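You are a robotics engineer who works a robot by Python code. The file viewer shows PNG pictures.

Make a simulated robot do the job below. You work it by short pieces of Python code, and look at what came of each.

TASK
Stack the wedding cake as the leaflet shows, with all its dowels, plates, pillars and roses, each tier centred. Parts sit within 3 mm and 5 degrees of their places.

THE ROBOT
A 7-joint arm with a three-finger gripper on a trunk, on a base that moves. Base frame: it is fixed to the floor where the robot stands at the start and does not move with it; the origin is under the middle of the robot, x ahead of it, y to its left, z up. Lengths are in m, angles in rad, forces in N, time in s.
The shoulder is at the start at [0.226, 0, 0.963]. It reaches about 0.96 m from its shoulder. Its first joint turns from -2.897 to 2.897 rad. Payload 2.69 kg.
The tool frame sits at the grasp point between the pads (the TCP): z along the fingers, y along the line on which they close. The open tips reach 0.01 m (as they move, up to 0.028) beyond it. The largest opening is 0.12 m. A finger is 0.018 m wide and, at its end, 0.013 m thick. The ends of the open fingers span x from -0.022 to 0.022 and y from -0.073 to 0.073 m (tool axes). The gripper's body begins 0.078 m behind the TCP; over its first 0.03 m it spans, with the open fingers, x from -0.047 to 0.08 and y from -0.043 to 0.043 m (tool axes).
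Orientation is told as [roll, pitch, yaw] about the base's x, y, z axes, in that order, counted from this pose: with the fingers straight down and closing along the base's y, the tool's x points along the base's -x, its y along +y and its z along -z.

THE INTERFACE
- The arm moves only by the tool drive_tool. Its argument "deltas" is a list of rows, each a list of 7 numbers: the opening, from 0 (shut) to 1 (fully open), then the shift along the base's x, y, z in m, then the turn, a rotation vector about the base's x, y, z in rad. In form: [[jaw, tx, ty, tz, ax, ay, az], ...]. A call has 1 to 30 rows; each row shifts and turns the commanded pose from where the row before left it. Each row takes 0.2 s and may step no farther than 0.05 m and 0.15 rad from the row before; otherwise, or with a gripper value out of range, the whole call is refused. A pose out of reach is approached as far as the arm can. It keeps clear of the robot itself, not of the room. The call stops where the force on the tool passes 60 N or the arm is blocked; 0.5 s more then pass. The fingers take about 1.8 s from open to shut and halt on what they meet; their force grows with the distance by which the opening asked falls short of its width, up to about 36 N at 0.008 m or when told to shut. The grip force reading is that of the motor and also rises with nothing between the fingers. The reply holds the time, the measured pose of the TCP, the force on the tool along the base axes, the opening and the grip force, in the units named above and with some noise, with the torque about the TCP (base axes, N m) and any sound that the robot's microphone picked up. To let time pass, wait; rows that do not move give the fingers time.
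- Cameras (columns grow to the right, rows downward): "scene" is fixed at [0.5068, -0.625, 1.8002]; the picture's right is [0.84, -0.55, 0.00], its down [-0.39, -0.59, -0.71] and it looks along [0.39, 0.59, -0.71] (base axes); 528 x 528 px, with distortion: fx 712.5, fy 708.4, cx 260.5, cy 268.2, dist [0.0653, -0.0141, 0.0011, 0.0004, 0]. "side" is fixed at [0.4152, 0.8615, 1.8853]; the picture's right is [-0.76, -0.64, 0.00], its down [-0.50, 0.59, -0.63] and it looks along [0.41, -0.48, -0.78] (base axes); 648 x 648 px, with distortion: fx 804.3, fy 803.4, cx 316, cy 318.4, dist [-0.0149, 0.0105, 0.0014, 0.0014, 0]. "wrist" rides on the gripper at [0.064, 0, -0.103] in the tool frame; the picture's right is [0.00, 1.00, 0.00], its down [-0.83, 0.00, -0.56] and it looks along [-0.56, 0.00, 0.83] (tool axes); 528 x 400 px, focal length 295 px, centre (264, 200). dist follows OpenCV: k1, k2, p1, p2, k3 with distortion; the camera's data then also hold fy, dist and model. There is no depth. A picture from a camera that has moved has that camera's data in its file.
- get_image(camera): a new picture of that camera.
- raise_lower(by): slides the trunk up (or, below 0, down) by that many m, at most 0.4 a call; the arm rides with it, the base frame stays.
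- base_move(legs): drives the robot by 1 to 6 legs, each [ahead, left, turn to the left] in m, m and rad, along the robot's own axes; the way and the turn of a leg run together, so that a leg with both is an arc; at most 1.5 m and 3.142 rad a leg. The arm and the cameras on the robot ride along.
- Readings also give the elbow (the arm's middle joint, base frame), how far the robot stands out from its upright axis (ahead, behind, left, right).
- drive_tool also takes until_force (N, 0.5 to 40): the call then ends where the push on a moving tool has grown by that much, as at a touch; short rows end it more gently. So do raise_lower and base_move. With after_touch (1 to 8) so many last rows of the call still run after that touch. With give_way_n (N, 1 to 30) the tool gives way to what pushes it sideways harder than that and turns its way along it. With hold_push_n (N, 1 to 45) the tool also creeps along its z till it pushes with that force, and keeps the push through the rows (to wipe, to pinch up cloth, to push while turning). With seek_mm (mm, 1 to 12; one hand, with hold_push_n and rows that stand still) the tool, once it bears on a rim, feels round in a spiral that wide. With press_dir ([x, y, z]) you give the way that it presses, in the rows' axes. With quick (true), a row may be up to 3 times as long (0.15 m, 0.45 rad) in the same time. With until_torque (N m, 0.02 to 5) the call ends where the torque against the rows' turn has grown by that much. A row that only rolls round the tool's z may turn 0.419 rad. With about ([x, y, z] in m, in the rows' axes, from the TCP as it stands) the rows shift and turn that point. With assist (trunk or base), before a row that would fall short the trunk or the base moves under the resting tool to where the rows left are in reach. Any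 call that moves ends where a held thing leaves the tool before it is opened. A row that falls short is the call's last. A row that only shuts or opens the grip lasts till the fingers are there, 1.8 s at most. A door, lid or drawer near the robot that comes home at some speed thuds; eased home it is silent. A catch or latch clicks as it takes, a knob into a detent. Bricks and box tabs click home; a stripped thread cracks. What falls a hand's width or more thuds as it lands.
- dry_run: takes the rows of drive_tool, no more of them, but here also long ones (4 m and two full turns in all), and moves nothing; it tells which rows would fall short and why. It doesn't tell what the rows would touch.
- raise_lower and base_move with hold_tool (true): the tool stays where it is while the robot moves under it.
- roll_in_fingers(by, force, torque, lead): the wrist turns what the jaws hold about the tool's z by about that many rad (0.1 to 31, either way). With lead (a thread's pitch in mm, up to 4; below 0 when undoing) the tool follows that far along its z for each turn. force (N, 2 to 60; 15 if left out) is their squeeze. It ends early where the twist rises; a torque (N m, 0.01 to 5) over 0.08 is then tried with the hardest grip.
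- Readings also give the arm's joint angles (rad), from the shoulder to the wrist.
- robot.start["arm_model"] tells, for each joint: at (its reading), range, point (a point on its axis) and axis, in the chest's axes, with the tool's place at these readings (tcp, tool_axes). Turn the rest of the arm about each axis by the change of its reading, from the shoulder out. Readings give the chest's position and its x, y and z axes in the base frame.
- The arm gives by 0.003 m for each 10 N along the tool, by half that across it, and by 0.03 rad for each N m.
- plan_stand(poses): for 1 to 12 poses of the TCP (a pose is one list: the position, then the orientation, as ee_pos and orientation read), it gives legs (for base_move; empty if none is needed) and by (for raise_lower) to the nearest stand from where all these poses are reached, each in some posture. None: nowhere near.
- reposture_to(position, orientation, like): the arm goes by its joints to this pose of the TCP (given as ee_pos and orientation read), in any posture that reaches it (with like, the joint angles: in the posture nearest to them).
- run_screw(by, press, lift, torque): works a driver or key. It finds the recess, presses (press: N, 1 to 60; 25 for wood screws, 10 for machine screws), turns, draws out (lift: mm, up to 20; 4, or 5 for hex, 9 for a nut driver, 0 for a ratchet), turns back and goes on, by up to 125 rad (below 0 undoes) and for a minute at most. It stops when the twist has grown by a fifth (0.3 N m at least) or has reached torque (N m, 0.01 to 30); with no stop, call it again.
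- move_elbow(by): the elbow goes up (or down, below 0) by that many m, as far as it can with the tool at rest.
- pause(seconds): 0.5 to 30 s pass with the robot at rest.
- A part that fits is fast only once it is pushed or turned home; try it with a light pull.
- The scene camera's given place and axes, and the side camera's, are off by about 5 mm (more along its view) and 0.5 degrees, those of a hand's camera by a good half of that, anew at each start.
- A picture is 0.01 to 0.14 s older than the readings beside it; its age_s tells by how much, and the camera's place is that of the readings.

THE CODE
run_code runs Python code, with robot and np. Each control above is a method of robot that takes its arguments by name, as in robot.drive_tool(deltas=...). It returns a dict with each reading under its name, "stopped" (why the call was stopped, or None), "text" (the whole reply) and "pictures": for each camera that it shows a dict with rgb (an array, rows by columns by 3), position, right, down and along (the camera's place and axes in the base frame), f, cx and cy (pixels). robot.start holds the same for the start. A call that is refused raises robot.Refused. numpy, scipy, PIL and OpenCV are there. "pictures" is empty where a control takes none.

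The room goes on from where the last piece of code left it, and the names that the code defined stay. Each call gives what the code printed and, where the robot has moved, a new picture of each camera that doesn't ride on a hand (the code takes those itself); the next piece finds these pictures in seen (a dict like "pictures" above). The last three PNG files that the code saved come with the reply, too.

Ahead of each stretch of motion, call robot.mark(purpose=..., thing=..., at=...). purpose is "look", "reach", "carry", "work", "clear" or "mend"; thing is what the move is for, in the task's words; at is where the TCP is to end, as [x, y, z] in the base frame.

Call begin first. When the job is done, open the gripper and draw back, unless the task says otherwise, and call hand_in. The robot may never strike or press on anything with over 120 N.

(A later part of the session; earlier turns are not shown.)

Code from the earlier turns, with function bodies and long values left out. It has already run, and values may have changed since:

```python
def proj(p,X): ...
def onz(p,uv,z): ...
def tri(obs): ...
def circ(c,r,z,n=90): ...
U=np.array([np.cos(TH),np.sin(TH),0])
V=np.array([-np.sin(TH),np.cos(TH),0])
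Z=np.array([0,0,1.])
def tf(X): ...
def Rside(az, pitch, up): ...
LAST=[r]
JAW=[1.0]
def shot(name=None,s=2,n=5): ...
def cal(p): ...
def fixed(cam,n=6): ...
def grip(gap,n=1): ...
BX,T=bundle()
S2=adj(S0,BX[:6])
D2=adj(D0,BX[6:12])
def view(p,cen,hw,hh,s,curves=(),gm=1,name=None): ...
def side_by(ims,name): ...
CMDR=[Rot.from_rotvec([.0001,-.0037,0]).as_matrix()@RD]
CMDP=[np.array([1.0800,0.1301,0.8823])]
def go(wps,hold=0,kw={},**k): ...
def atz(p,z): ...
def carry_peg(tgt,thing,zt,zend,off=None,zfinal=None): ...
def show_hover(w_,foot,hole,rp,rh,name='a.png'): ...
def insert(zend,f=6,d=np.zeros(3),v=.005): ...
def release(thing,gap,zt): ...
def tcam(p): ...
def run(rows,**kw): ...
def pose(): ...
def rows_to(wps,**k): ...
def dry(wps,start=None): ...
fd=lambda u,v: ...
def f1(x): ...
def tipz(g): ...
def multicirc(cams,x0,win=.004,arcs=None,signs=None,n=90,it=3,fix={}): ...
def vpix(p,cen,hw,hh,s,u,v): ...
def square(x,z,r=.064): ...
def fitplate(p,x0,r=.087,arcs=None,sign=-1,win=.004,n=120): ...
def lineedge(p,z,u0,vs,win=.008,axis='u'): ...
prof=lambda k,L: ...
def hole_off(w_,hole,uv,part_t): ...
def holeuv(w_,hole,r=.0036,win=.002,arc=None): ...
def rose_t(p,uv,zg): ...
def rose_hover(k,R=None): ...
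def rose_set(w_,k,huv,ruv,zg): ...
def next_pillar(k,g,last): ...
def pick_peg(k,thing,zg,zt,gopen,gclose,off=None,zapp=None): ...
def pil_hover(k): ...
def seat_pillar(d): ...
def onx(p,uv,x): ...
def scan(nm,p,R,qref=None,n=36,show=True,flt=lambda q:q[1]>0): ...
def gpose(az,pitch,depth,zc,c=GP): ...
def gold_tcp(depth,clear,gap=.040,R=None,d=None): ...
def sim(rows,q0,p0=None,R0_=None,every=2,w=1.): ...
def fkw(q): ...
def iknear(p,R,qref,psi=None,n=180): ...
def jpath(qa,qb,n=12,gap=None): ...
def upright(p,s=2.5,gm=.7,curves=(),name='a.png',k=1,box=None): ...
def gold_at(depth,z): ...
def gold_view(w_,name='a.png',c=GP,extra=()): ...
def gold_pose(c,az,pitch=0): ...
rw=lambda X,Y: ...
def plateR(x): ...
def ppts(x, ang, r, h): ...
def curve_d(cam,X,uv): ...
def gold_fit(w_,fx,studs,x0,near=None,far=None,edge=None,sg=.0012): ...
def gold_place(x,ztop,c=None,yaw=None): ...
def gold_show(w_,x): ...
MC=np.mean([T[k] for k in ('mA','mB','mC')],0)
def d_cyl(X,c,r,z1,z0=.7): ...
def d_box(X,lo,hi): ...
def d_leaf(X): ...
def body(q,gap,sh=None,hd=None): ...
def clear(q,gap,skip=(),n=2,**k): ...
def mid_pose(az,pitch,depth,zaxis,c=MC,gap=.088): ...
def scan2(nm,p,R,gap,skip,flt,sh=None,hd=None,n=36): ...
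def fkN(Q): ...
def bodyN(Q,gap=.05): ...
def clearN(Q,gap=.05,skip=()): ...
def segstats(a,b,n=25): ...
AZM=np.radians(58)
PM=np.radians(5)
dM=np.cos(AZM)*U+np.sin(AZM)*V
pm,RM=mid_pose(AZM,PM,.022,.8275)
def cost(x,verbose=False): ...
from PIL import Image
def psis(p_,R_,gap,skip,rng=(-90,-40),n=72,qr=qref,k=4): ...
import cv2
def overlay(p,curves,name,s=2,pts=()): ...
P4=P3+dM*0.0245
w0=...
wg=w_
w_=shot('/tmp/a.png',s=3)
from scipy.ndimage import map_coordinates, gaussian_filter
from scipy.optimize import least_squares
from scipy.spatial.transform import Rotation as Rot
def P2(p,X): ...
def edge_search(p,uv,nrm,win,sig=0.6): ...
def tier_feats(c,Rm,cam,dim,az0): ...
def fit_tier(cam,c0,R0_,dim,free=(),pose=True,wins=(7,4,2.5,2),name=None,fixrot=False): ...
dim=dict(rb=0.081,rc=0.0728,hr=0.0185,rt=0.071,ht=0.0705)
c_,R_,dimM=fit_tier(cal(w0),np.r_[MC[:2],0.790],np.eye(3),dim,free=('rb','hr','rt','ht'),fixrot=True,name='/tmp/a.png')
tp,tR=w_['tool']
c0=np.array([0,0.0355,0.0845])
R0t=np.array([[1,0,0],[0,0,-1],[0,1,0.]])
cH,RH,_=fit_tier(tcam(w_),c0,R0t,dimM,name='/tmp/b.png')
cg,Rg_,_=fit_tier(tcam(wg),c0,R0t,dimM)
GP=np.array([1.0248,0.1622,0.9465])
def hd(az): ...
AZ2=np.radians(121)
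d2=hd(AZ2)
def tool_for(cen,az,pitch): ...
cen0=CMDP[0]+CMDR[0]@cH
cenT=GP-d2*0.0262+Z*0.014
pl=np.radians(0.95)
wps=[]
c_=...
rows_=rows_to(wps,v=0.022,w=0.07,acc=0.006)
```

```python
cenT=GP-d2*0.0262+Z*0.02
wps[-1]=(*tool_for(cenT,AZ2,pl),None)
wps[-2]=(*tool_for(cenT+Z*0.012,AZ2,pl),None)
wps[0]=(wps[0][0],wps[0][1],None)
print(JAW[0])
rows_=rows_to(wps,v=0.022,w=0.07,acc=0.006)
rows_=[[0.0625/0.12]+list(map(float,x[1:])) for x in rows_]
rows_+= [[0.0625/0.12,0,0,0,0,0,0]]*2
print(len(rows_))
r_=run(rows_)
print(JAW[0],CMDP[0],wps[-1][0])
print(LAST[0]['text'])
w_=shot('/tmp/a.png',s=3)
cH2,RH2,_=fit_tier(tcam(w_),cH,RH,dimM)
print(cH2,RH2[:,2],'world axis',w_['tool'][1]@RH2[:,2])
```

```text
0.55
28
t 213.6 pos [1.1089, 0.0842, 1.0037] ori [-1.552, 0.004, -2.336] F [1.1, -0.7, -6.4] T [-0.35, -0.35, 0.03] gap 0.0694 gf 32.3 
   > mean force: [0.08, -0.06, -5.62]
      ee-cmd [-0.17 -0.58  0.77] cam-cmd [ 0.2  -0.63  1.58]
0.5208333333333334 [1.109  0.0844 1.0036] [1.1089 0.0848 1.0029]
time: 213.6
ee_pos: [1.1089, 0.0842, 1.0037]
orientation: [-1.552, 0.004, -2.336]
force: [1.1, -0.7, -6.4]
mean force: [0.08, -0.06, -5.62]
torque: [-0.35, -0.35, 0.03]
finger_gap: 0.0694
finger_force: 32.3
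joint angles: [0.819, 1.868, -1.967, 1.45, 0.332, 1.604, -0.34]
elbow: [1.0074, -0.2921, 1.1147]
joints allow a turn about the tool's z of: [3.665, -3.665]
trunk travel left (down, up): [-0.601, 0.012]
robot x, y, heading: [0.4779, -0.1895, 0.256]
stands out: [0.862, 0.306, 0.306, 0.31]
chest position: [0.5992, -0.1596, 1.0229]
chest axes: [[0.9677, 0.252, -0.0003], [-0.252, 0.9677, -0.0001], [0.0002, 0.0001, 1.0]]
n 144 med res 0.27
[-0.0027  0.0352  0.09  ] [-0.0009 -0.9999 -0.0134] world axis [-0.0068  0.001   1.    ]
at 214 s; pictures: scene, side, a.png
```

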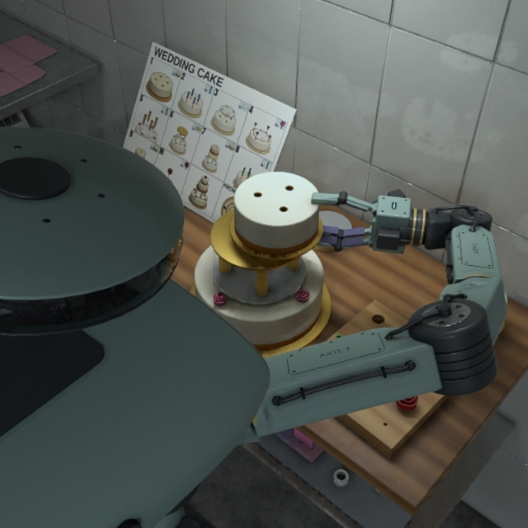

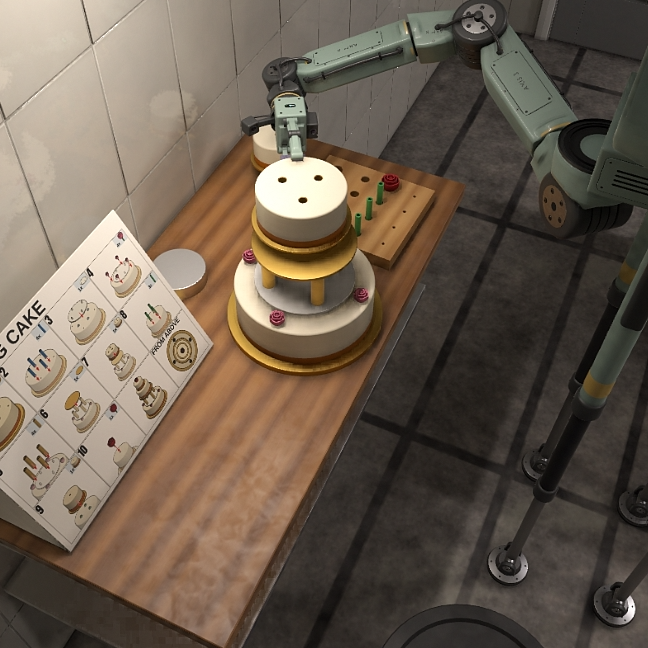

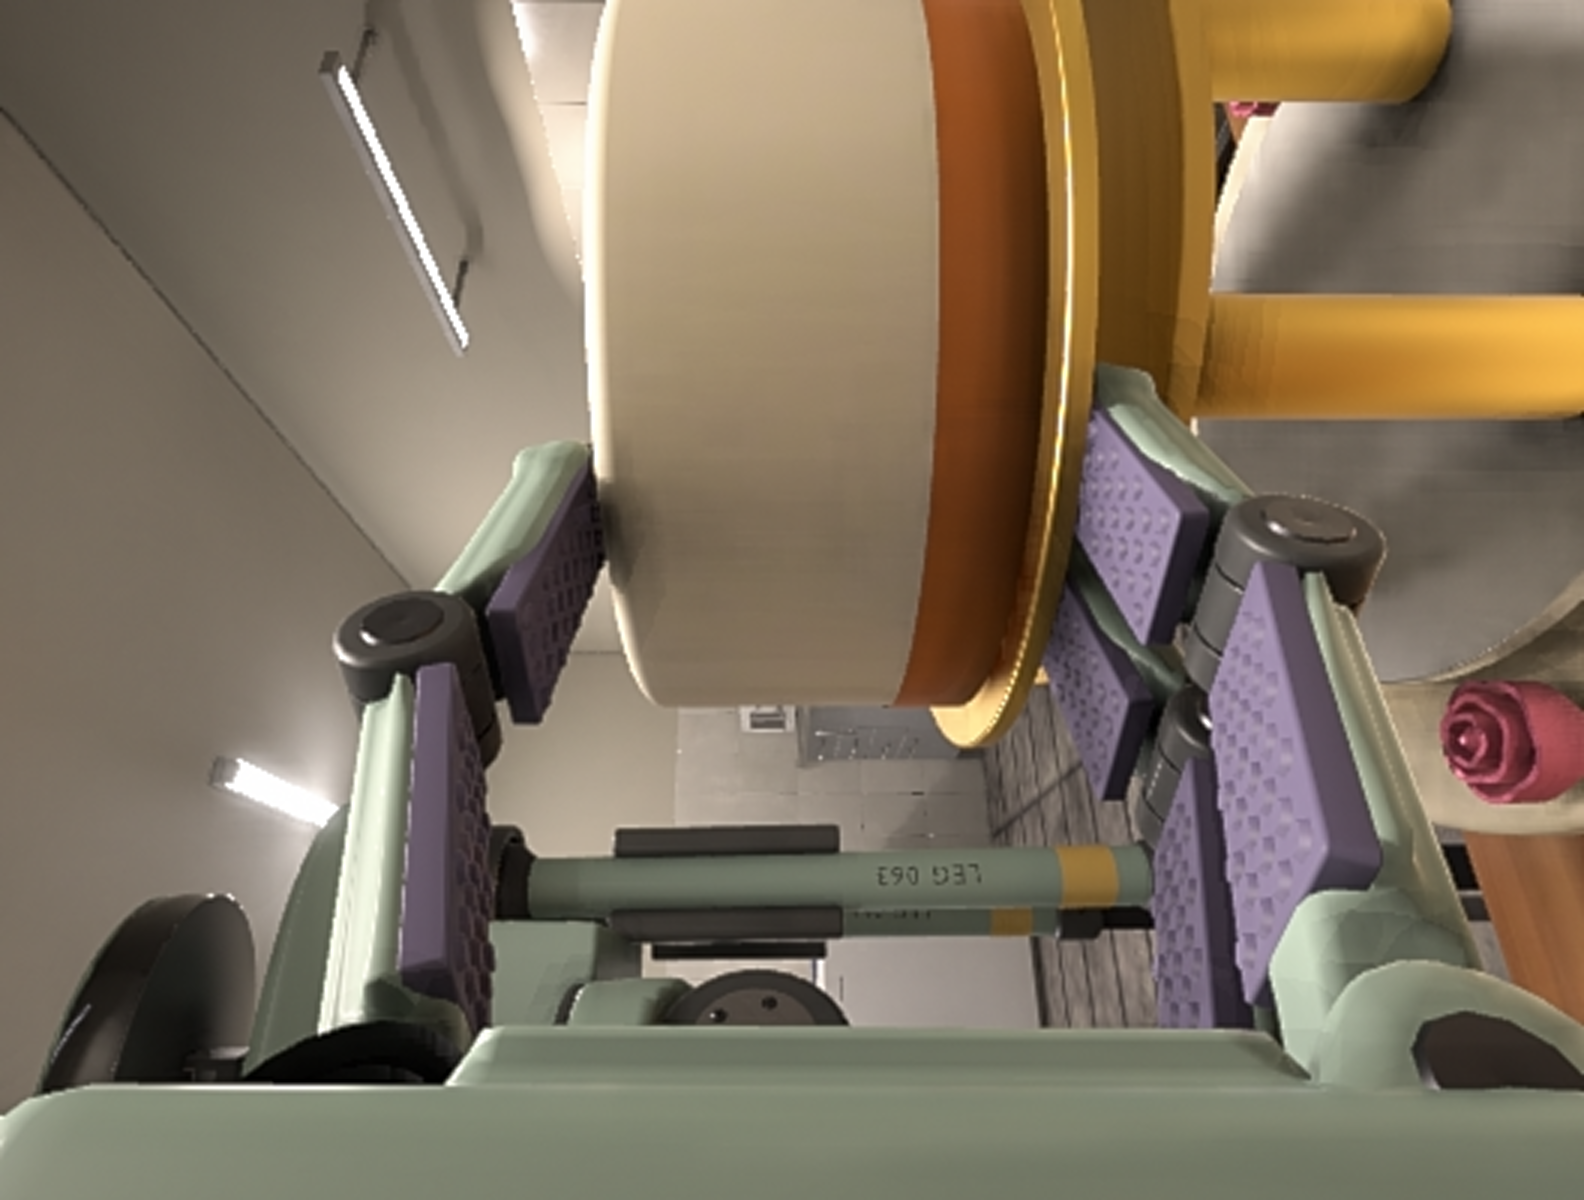

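```python
def blob(p,X,rad=0.013,dark=True):
    uv=P2(p,X)[0]; e_=np.linalg.norm(P2(p,np.asarray(X)+np.asarray(p['right'])*rad)[0]-uv)
    im=np.asarray(p.get('f64',p['rgb']),float)[...,2]
    for _ in range(3):
        yy,xx=np.mgrid[0:im.shape[0],0:im.shape[1]]
        d_=np.hypot(xx-uv[0],yy-uv[1]); m_=d_<e_
        bg=np.percentile(im[m_],85); lo=im[m_].min()
        ww=np.clip((bg-im)/(bg-lo)*1.5-0.25,0,1)*m_
        uv=np.array([(ww*xx).sum(),(ww*yy).sum()])/ww.sum()
    return uv
def holes(S,D,guess,z=None):
    out=[]
    for X in guess:
        a_,b_=blob(S,X),blob(D,X)
        t_=tri([(S,a_),(D,b_)]); t_=np.asarray(t_[0] if isinstance(t_,tuple) else t_)
        zz=z if z is not None else t_[2]
        out.append([t_,np.asarray(onz(S,a_,zz)).ravel(),np.asarray(onz(D,b_,zz)).ravel()])
    return np.array(out)
h0=holes(S2,D2,[T['mA'],T['mB'],T['mC']],0.8606)
print('initial',h0.mean(0),MC)
S_=fixed('scene'); D_=fixed('side')
tp,tR=w_['tool']; cen=tp+tR@cH2
gs=[cen+Z*0.0712+hd(np.radians(a_))*0.033 for a_ in (0,120,240)]
h1=holes(S_,D_,gs)
print(h1[:,0], h1.mean(0))
print('cen by hand',cen)
rel=h1.mean(0)[0]-GP; l2=np.cross(Z,d2)
print('along %.1f lateral %.1f'%(rel@d2*1e3,rel@l2*1e3),' hand: %.1f %.1f'%((cen-GP)@d2*1e3,(cen-GP)@l2*1e3))
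print([np.degrees(np.arctan2((x-h1.mean(0)[0])@V,(x-h1.mean(0)[0])@U)).round(1) for x in h1[:,0]])
cv_=[circ(GP,0.0866,0.9465,180),circ(cen,0.0814,cen[2]+0.002,180),circ(cen,0.0718,cen[2]+0.0705,180)]
a1=view(S_,GP+Z*0.03,75,70,7,cv_); a2=view(D_,GP+Z*0.03,75,70,7,cv_)
side_by([a1,a2],'/tmp/b.png')
overlay(cal(w_),[circ(GP,0.0866,0.9465,240),circ(GP,0.0866,0.9425,240)],'/tmp/a.png',s=3)
```

```text
initial [[1.2583 0.251  0.8605]
 [1.2582 0.2509 0.8606]
 [1.2584 0.251  0.8606]] [1.2581 0.2511 0.8606]
[[1.0791 0.1506 1.0368]
 [1.0239 0.1652 1.0368]
 [1.0388 0.1101 1.0365]] [[1.0473 0.142  1.0367]
 [1.047  0.1418 1.0367]
 [1.0475 0.1419 1.0367]]
cen by hand [1.0427 0.1443 0.9669]
along -30.2 lateral -1.1  hand: -25.3 0.4
[np.float64(0.2), np.float64(120.2), np.float64(-119.8)]
at 214 s; pictures: a.png
```

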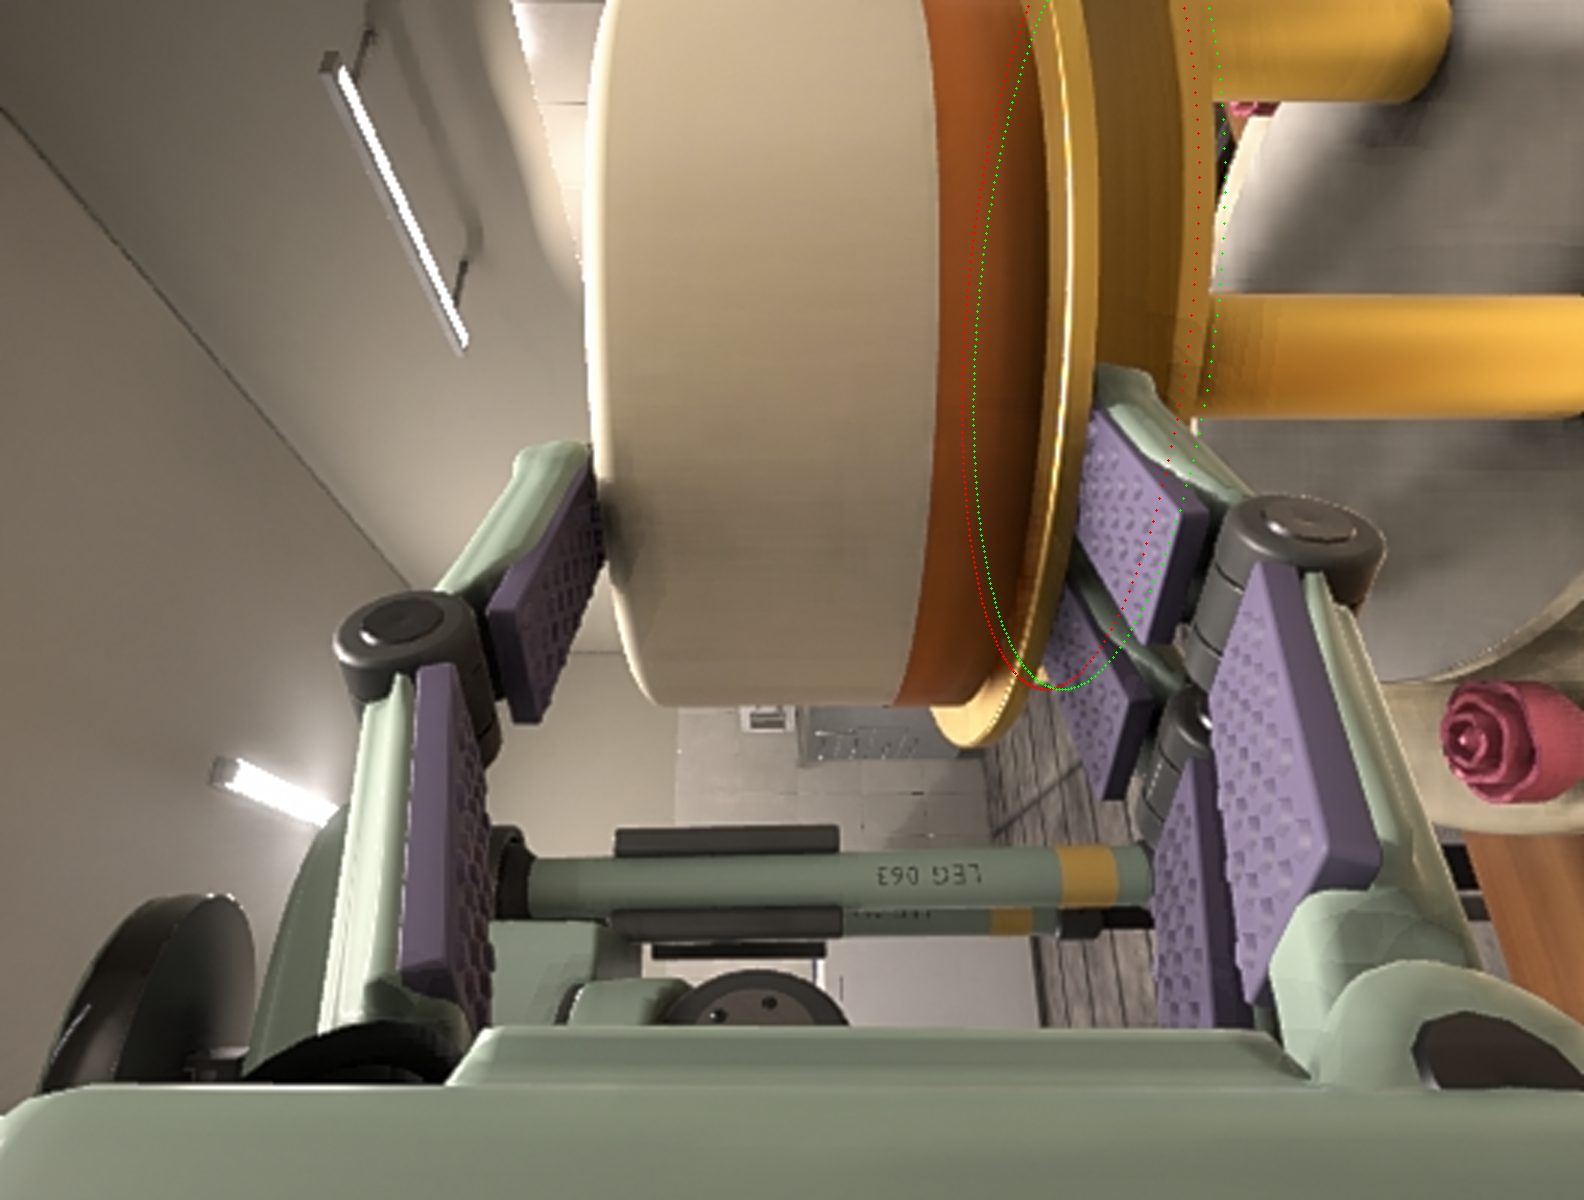

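```python
print(type(a1), getattr(a1,'shape',None))
def crop(p,X,hw,hh,s,curves=(),gm=1.0):
    uv=P2(p,X)[0]; x0,y0=int(uv[0])-hw,int(uv[1])-hh
    im=np.asarray(p.get('f64',p['rgb']),float)
    pad=200; im=np.pad(im,((pad,pad),(pad,pad),(0,0)))[y0+pad:y0+pad+2*hh,x0+pad:x0+pad+2*hw]
    im=cv2.resize(im,None,fx=s,fy=s,interpolation=cv2.INTER_CUBIC); im=(255*(np.clip(im,0,255)/255)**gm).astype(np.uint8).copy()
    cols=[(255,0,0),(0,255,0),(0,128,255),(255,0,255),(0,255,255),(255,255,0)]
    for i_,C_ in enumerate(curves):
        for u_,v_ in P2(p,C_):
            cv2.circle(im,(int(round((u_-x0+.5)*s-.5)),int(round((v_-y0+.5)*s-.5))),1,cols[i_%6],-1)
    return im
def save2(ims,name):
    H=max(i_.shape[0] for i_ in ims)
    Image.fromarray(np.hstack([np.pad(i_,((0,H-i_.shape[0]),(0,6),(0,0))) for i_ in ims])).save(name)
def fing(tp,tR,g_):
    tz=tipz(g_); X=[]
    for x0,x1,sg in [(0.004,0.022,1),(-0.022,-0.004,1),(-0.009,0.009,-1)]:
        for x_ in np.linspace(x0,x1,6): X.append([x_,sg*g_/2,tz]); X.append([x_,sg*(g_/2+0.013),tz])
        for z_ in np.linspace(tz-0.046,tz,10): X.append([x0,sg*g_/2,z_]); X.append([x1,sg*g_/2,z_])
    return tp+np.array(X)@tR.T
cf=h1.mean(0)[0]
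cv_=[circ(GP,0.0866,0.9465,120),circ(cf,0.0814,cf[2]-0.0705+0.003,120),circ(cf,0.0718,cf[2]-0.001,120),fing(tp,tR,0.0694)]
Image.fromarray(crop(S_,GP+Z*0.04-d2*0.05,85,60,9,cv_,0.8)).save('/tmp/a.png')
Image.fromarray(crop(D_,GP+Z*0.06-d2*0.03,70,85,7,cv_,0.9)).save('/tmp/b.png')
```

```text
<class 'numpy.ndarray'> (980, 1050, 3)
at 214 s; pictures: a.png, b.png
```

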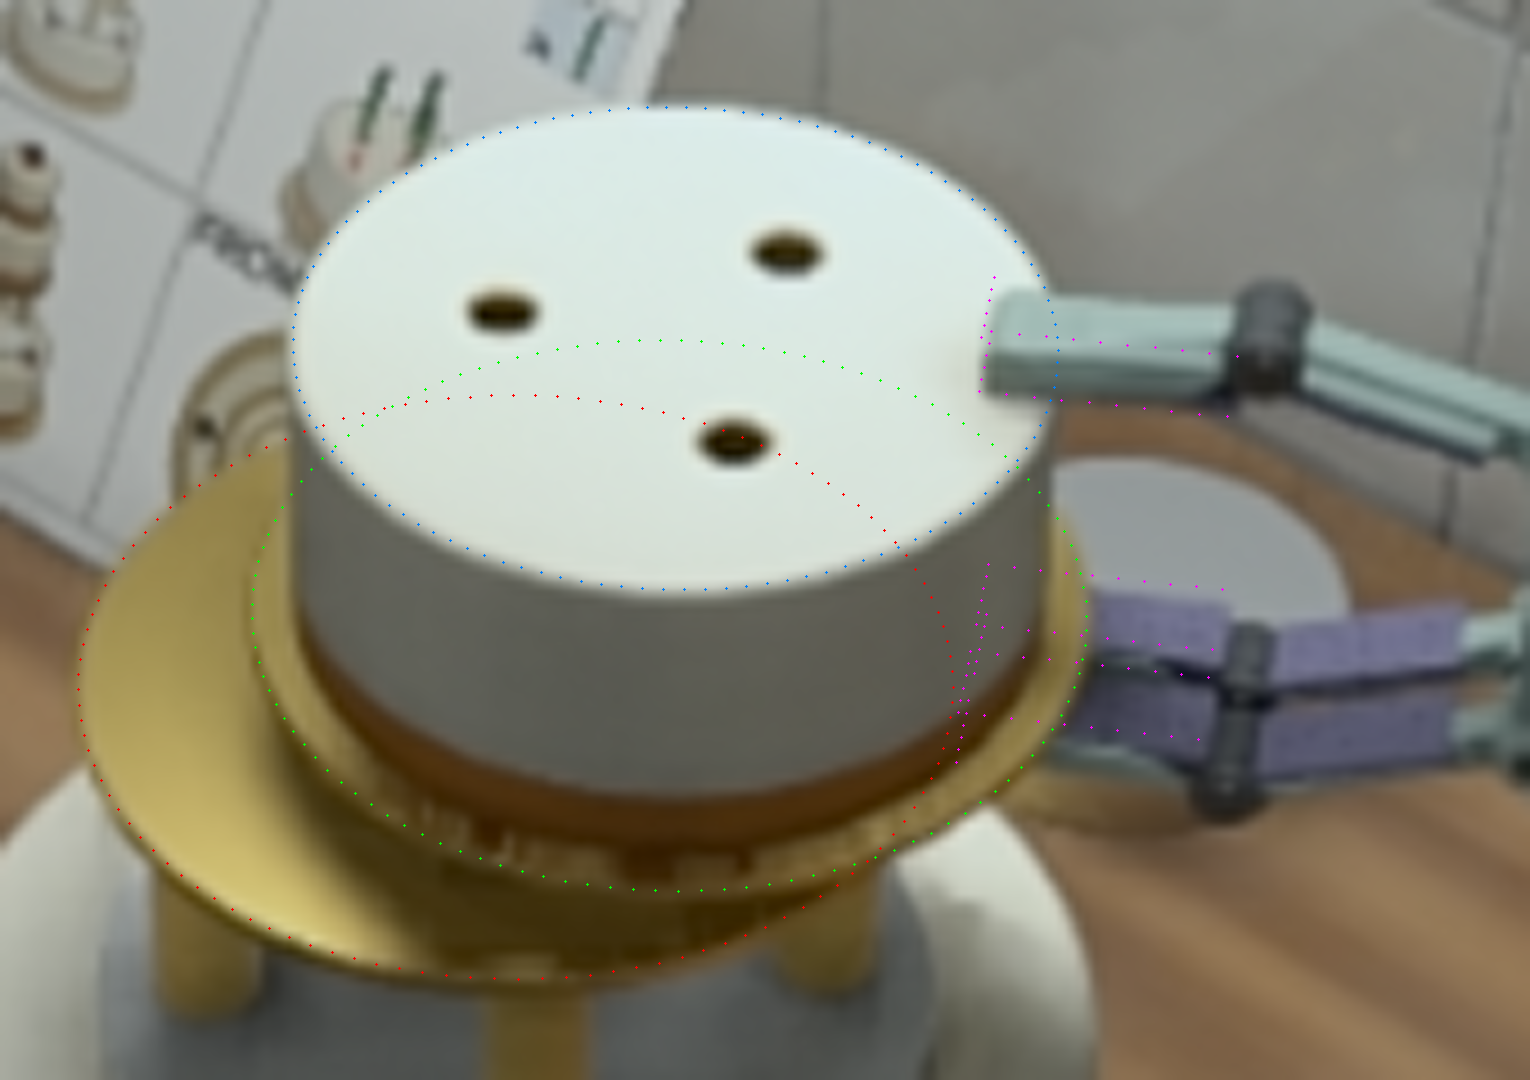

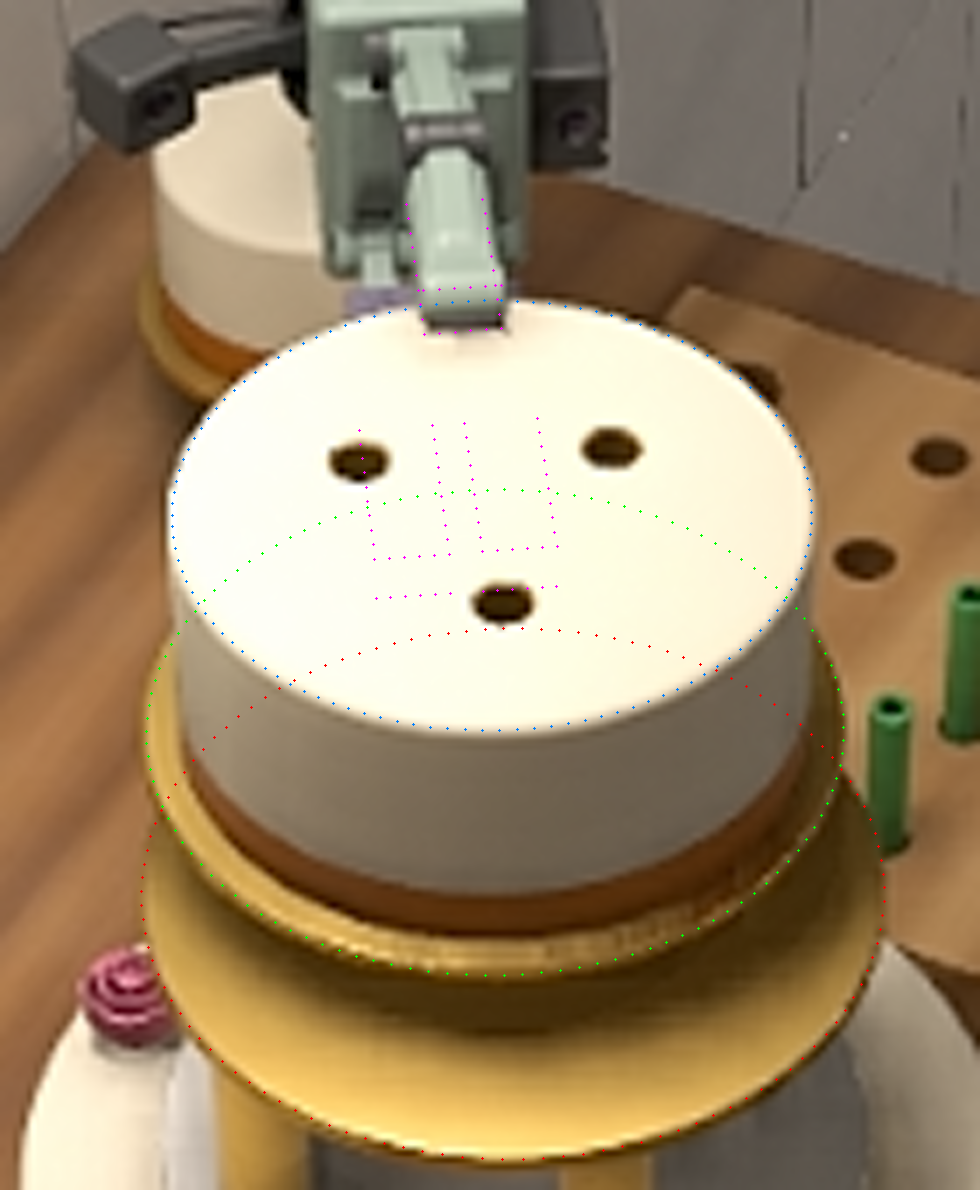

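```python
pA=CMDP[0]+l2*0.0011-Z*0.016
r_=go([(pA,None,None)],kw=dict(until_force=3.5),v=0.004)
print(r_['stopped'] if isinstance(r_,dict) else r_)
if LAST[0]['stopped'] is None:
    rows_=[[JAW[0],0,0,-0.0005,0,0,0]]*12
    r_=run(rows_,until_force=3)
print(LAST[0]['text'])
r_=robot.pause(seconds=0.6); print(r_['text'][:300])
w_=shot('/tmp/a.png',s=3)
```

```text
t 214.9 pos [1.1087, 0.0831, 0.9871] ori [-1.552, 0.002, -2.336] F [-0.8, 0.1, -4.8] T [-0.35, -0.44, 0.04] gap 0.0694 gf 32.0 
      ee-cmd [ 0.31 -0.64 -0.54] cam-cmd [-0.22  0.19 -0.57]
None
t 218.0 pos [1.1084, 0.0832, 0.9833] ori [-1.554, 0.002, -2.336] F [-0.6, -0.6, -3.9] T [-0.32, -0.26, 0.0] gap 0.0694 gf 32.3 STOP stopped in row 12: the force on the tool changed by as much as was asked; the commanded pose now lies on the row's line, as far along as the tool got
   > stopped in row 12: the force on the tool changed by as much as was asked; the commanded pose now lies on the row's line, as far along as the tool got
time: 218.0
ee_pos: [1.1084, 0.0832, 0.9833]
orientation: [-1.554, 0.002, -2.336]
force: [-0.6, -0.6, -3.9]
torque: [-0.32, -0.26, 0.0]
finger_gap: 0.0694
finger_force: 32.3
joint angles: [0.819, 1.833, -1.979, 1.454, 0.302, 1.593, -0.361]
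elbow: [1.0106, -0.2949, 1.1047]
joints allow a turn about the tool's z of: [3.665, -3.491]
trunk travel left (down, up): [-0.6, 0.013]
robot x, y, heading: [0.4779, -0.1895, 0.256]
stands out: [0.861, 0.306, 0.306, 0.312]
chest position: [0.5992, -0.1596, 1.0228]
chest axes: [[0.9677, 0.252, -0.0003], [-0.252, 0.9677, -0.0001], [0.0002, 0.0002, 1.0]]
stopped in row 12: the force on the tool changed by as much as was asked; the commanded pose now lies on the row's line, as far along as the tool got
time: 218.6
ee_pos: [1.1084, 0.0832, 0.9833]
orientation: [-1.554, 0.002, -2.336]
force: [-0.9, -0.1, -3.6]
mean force: [0.18, 0.08, -4.07]
torque: [-0.33, -0.32, 0.0]
finger_gap: 0.0694
finger_force: 32.1
joint angles: [0.819, 1.833, -1.979, 1.454, 0.302, 1.593, -0.361]
elbow: [1.0106, -0.2949, 1.1
at 219 s; pictures: scene, side, a.png
```

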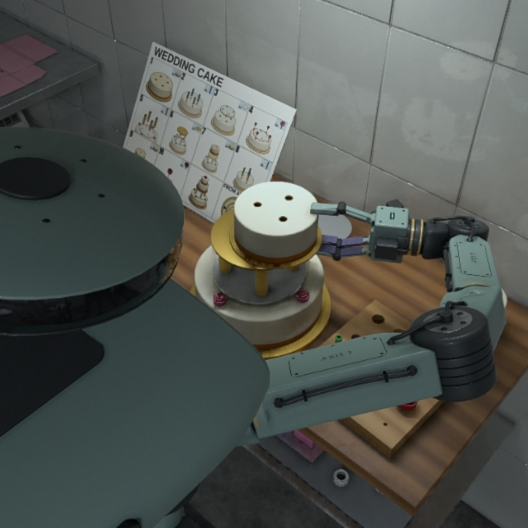

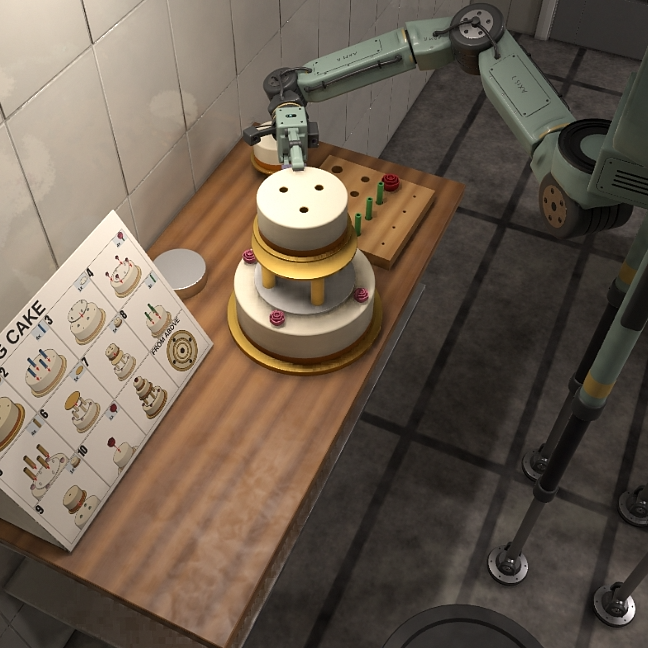

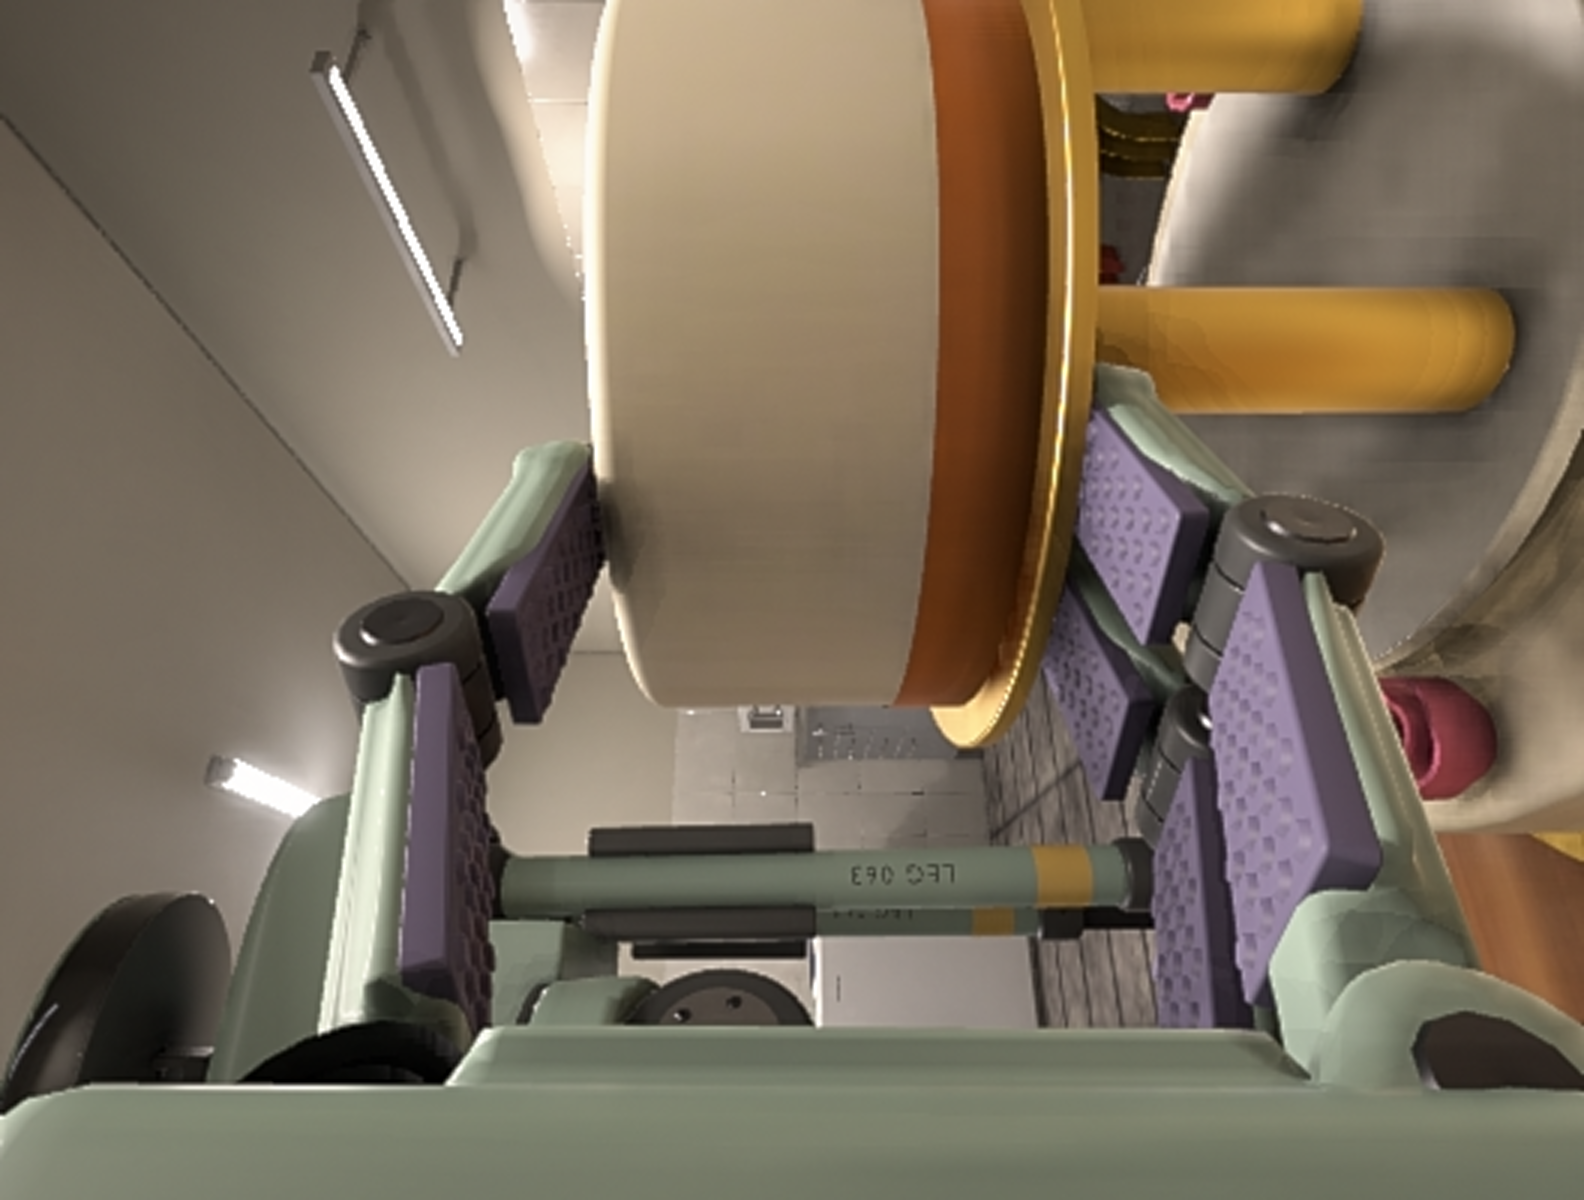

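```python
S_=fixed('scene'); D_=fixed('side')
gs=[GP-d2*0.030+Z*0.0705+hd(np.radians(a_))*0.033 for a_ in (0,120,240)]
h1=holes(S_,D_,gs); print(h1[:,0])
def relc(X): r__=np.asarray(X)-GP; return np.round([r__@d2*1e3,r__@l2*1e3,r__[2]*1e3],1)
print(relc(h1.mean(0)[0]))
if abs(h1[:,0,2].mean()-1.017)<0.0025:
    robot.mark(purpose='clear',thing='middle tier',at=[float(x) for x in CMDP[0]-d2*0.024])
    r_=grip(0.085)
    S_=fixed('scene'); D_=fixed('side'); h2=holes(S_,D_,gs); print(h2[:,0],relc(h2.mean(0)[0]))
    w_=shot('/tmp/a.png',s=3)
    Image.fromarray(crop(S_,GP+Z*0.0-d2*0.04,95,70,8,[circ(GP,0.0866,0.9465,120)],0.8)).save('/tmp/b.png')
```

```text
[[1.0779 0.1497 1.0163]
 [1.0227 0.1643 1.0163]
 [1.0378 0.1091 1.0161]]
[-30.1   0.4  69.7]
t 219.9 pos [1.1085, 0.0831, 0.9832] ori [-1.554, 0.002, -2.336] F [0.9, -1.0, 0.1] T [-0.02, 0.03, -0.02] gap 0.0852 gf 0.1 
   > mean force: [0.03, 0.09, -0.66]
      ee-cmd [ 0.49 -0.57  0.09] cam-cmd [-0.62  0.68 -0.26]
[[1.078  0.1501 1.0188]
 [1.0227 0.1647 1.0189]
 [1.0378 0.1095 1.0189]] [-29.8   0.1  72.4]
at 220 s; pictures: scene, side, a.png, b.png
```

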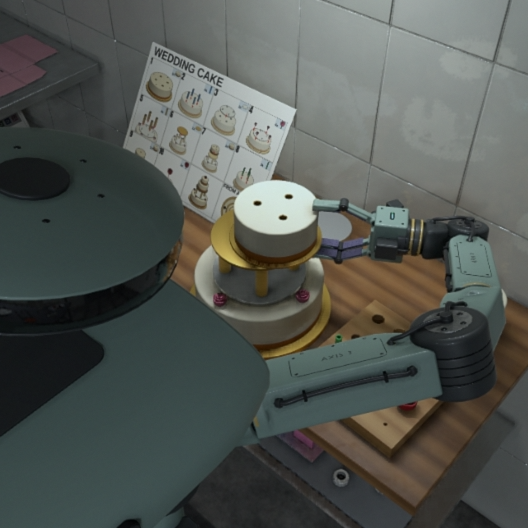

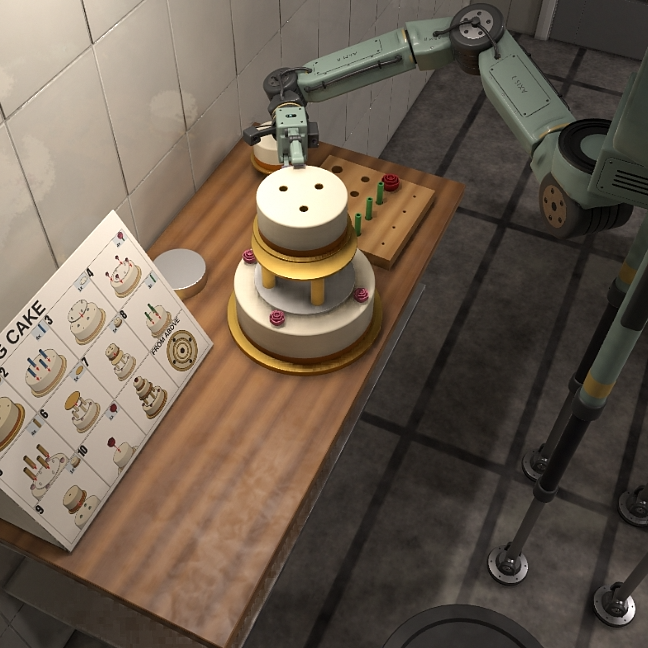

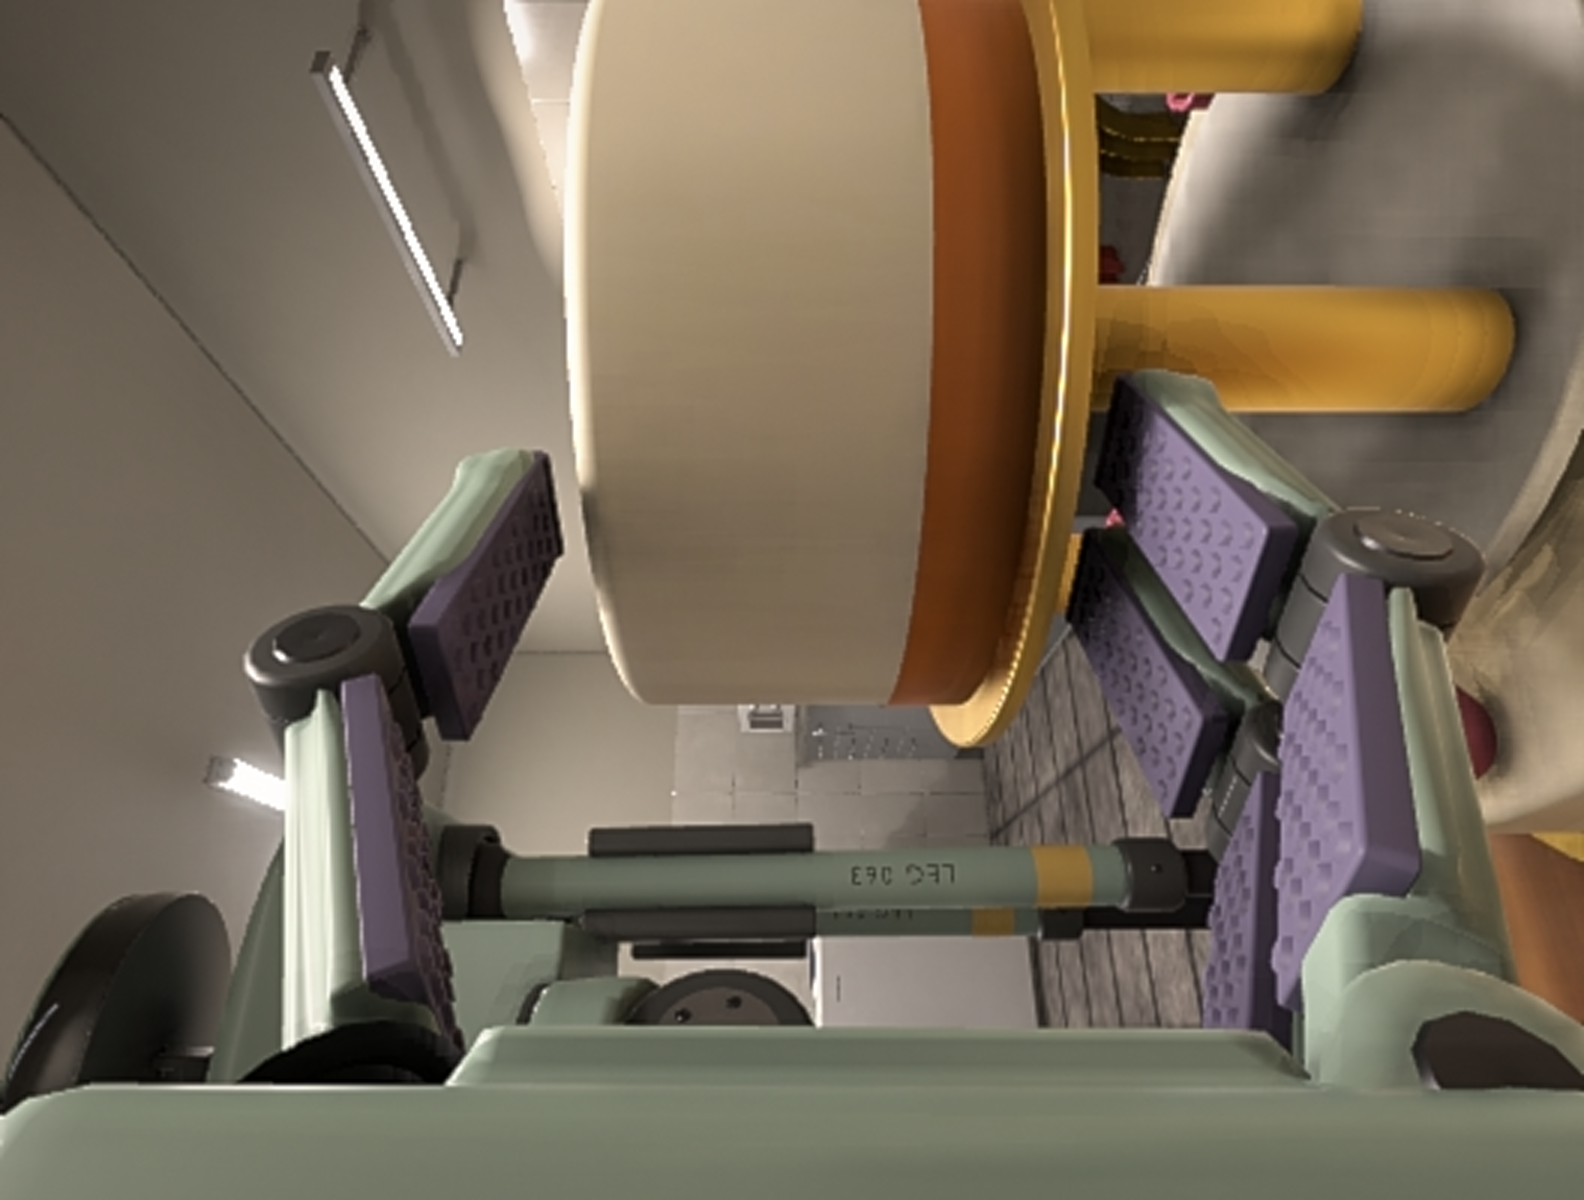

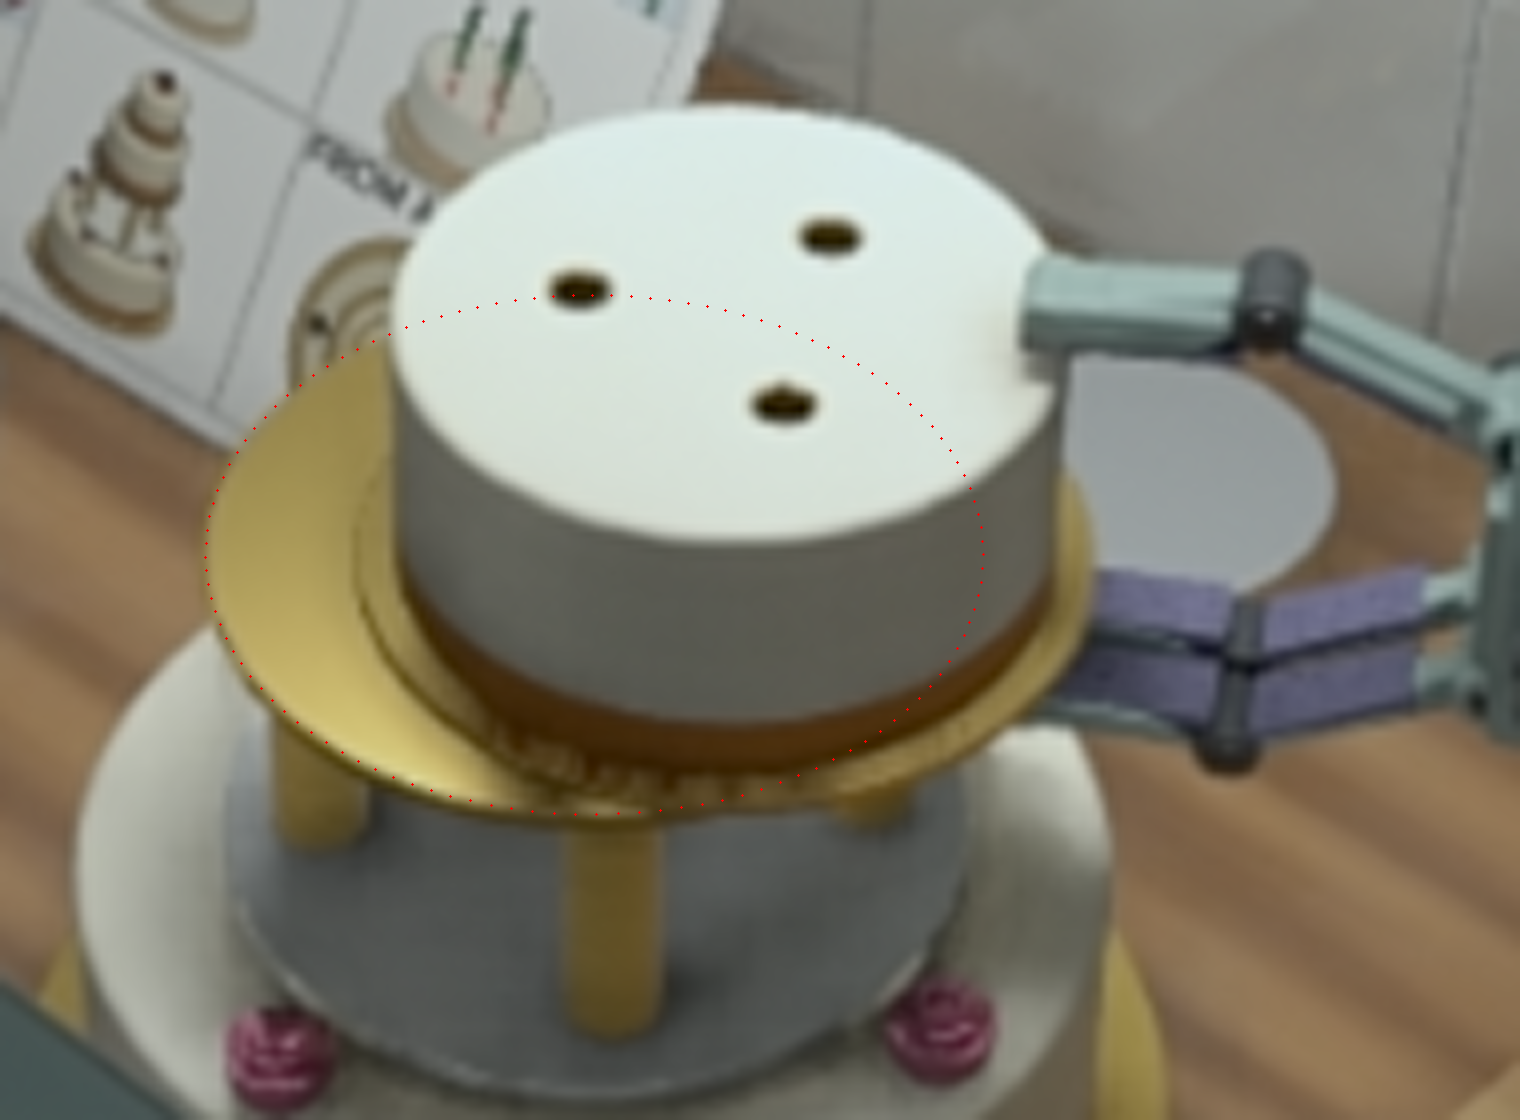

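```python
for nm_,ww_ in [('before',w0),('after',w_)]:
    ct=tcam(ww_); tp_,tR_=ww_['tool']
    c0_=(np.r_[MC[:2],0.790]-tp_)@tR_ if nm_=='before' else cH2
    Rl=tR_.T
    c_,R_,d_=fit_tier(ct,c0_,Rl,dict(dimM),free=('hr','ht'),fixrot=True,name='/tmp/a.png')
    print(nm_,c_,{k:round(float(v),4) for k,v in d_.items()}, tp_+tR_@c_)
```

```text
n 142 med res 0.14
before [-0.0004  0.0315  0.0855] {'rb': 0.0814, 'rc': 0.0728, 'hr': 0.0199, 'rt': 0.0708, 'ht': 0.0716} [1.2581 0.2529 0.7901]
n 135 med res 0.14
after [-0.0007  0.0336  0.0871] {'rb': 0.0814, 'rc': 0.0728, 'hr': 0.02, 'rt': 0.0708, 'ht': 0.0718} [1.0451 0.143  0.9481]
at 220 s; pictures: a.png
```

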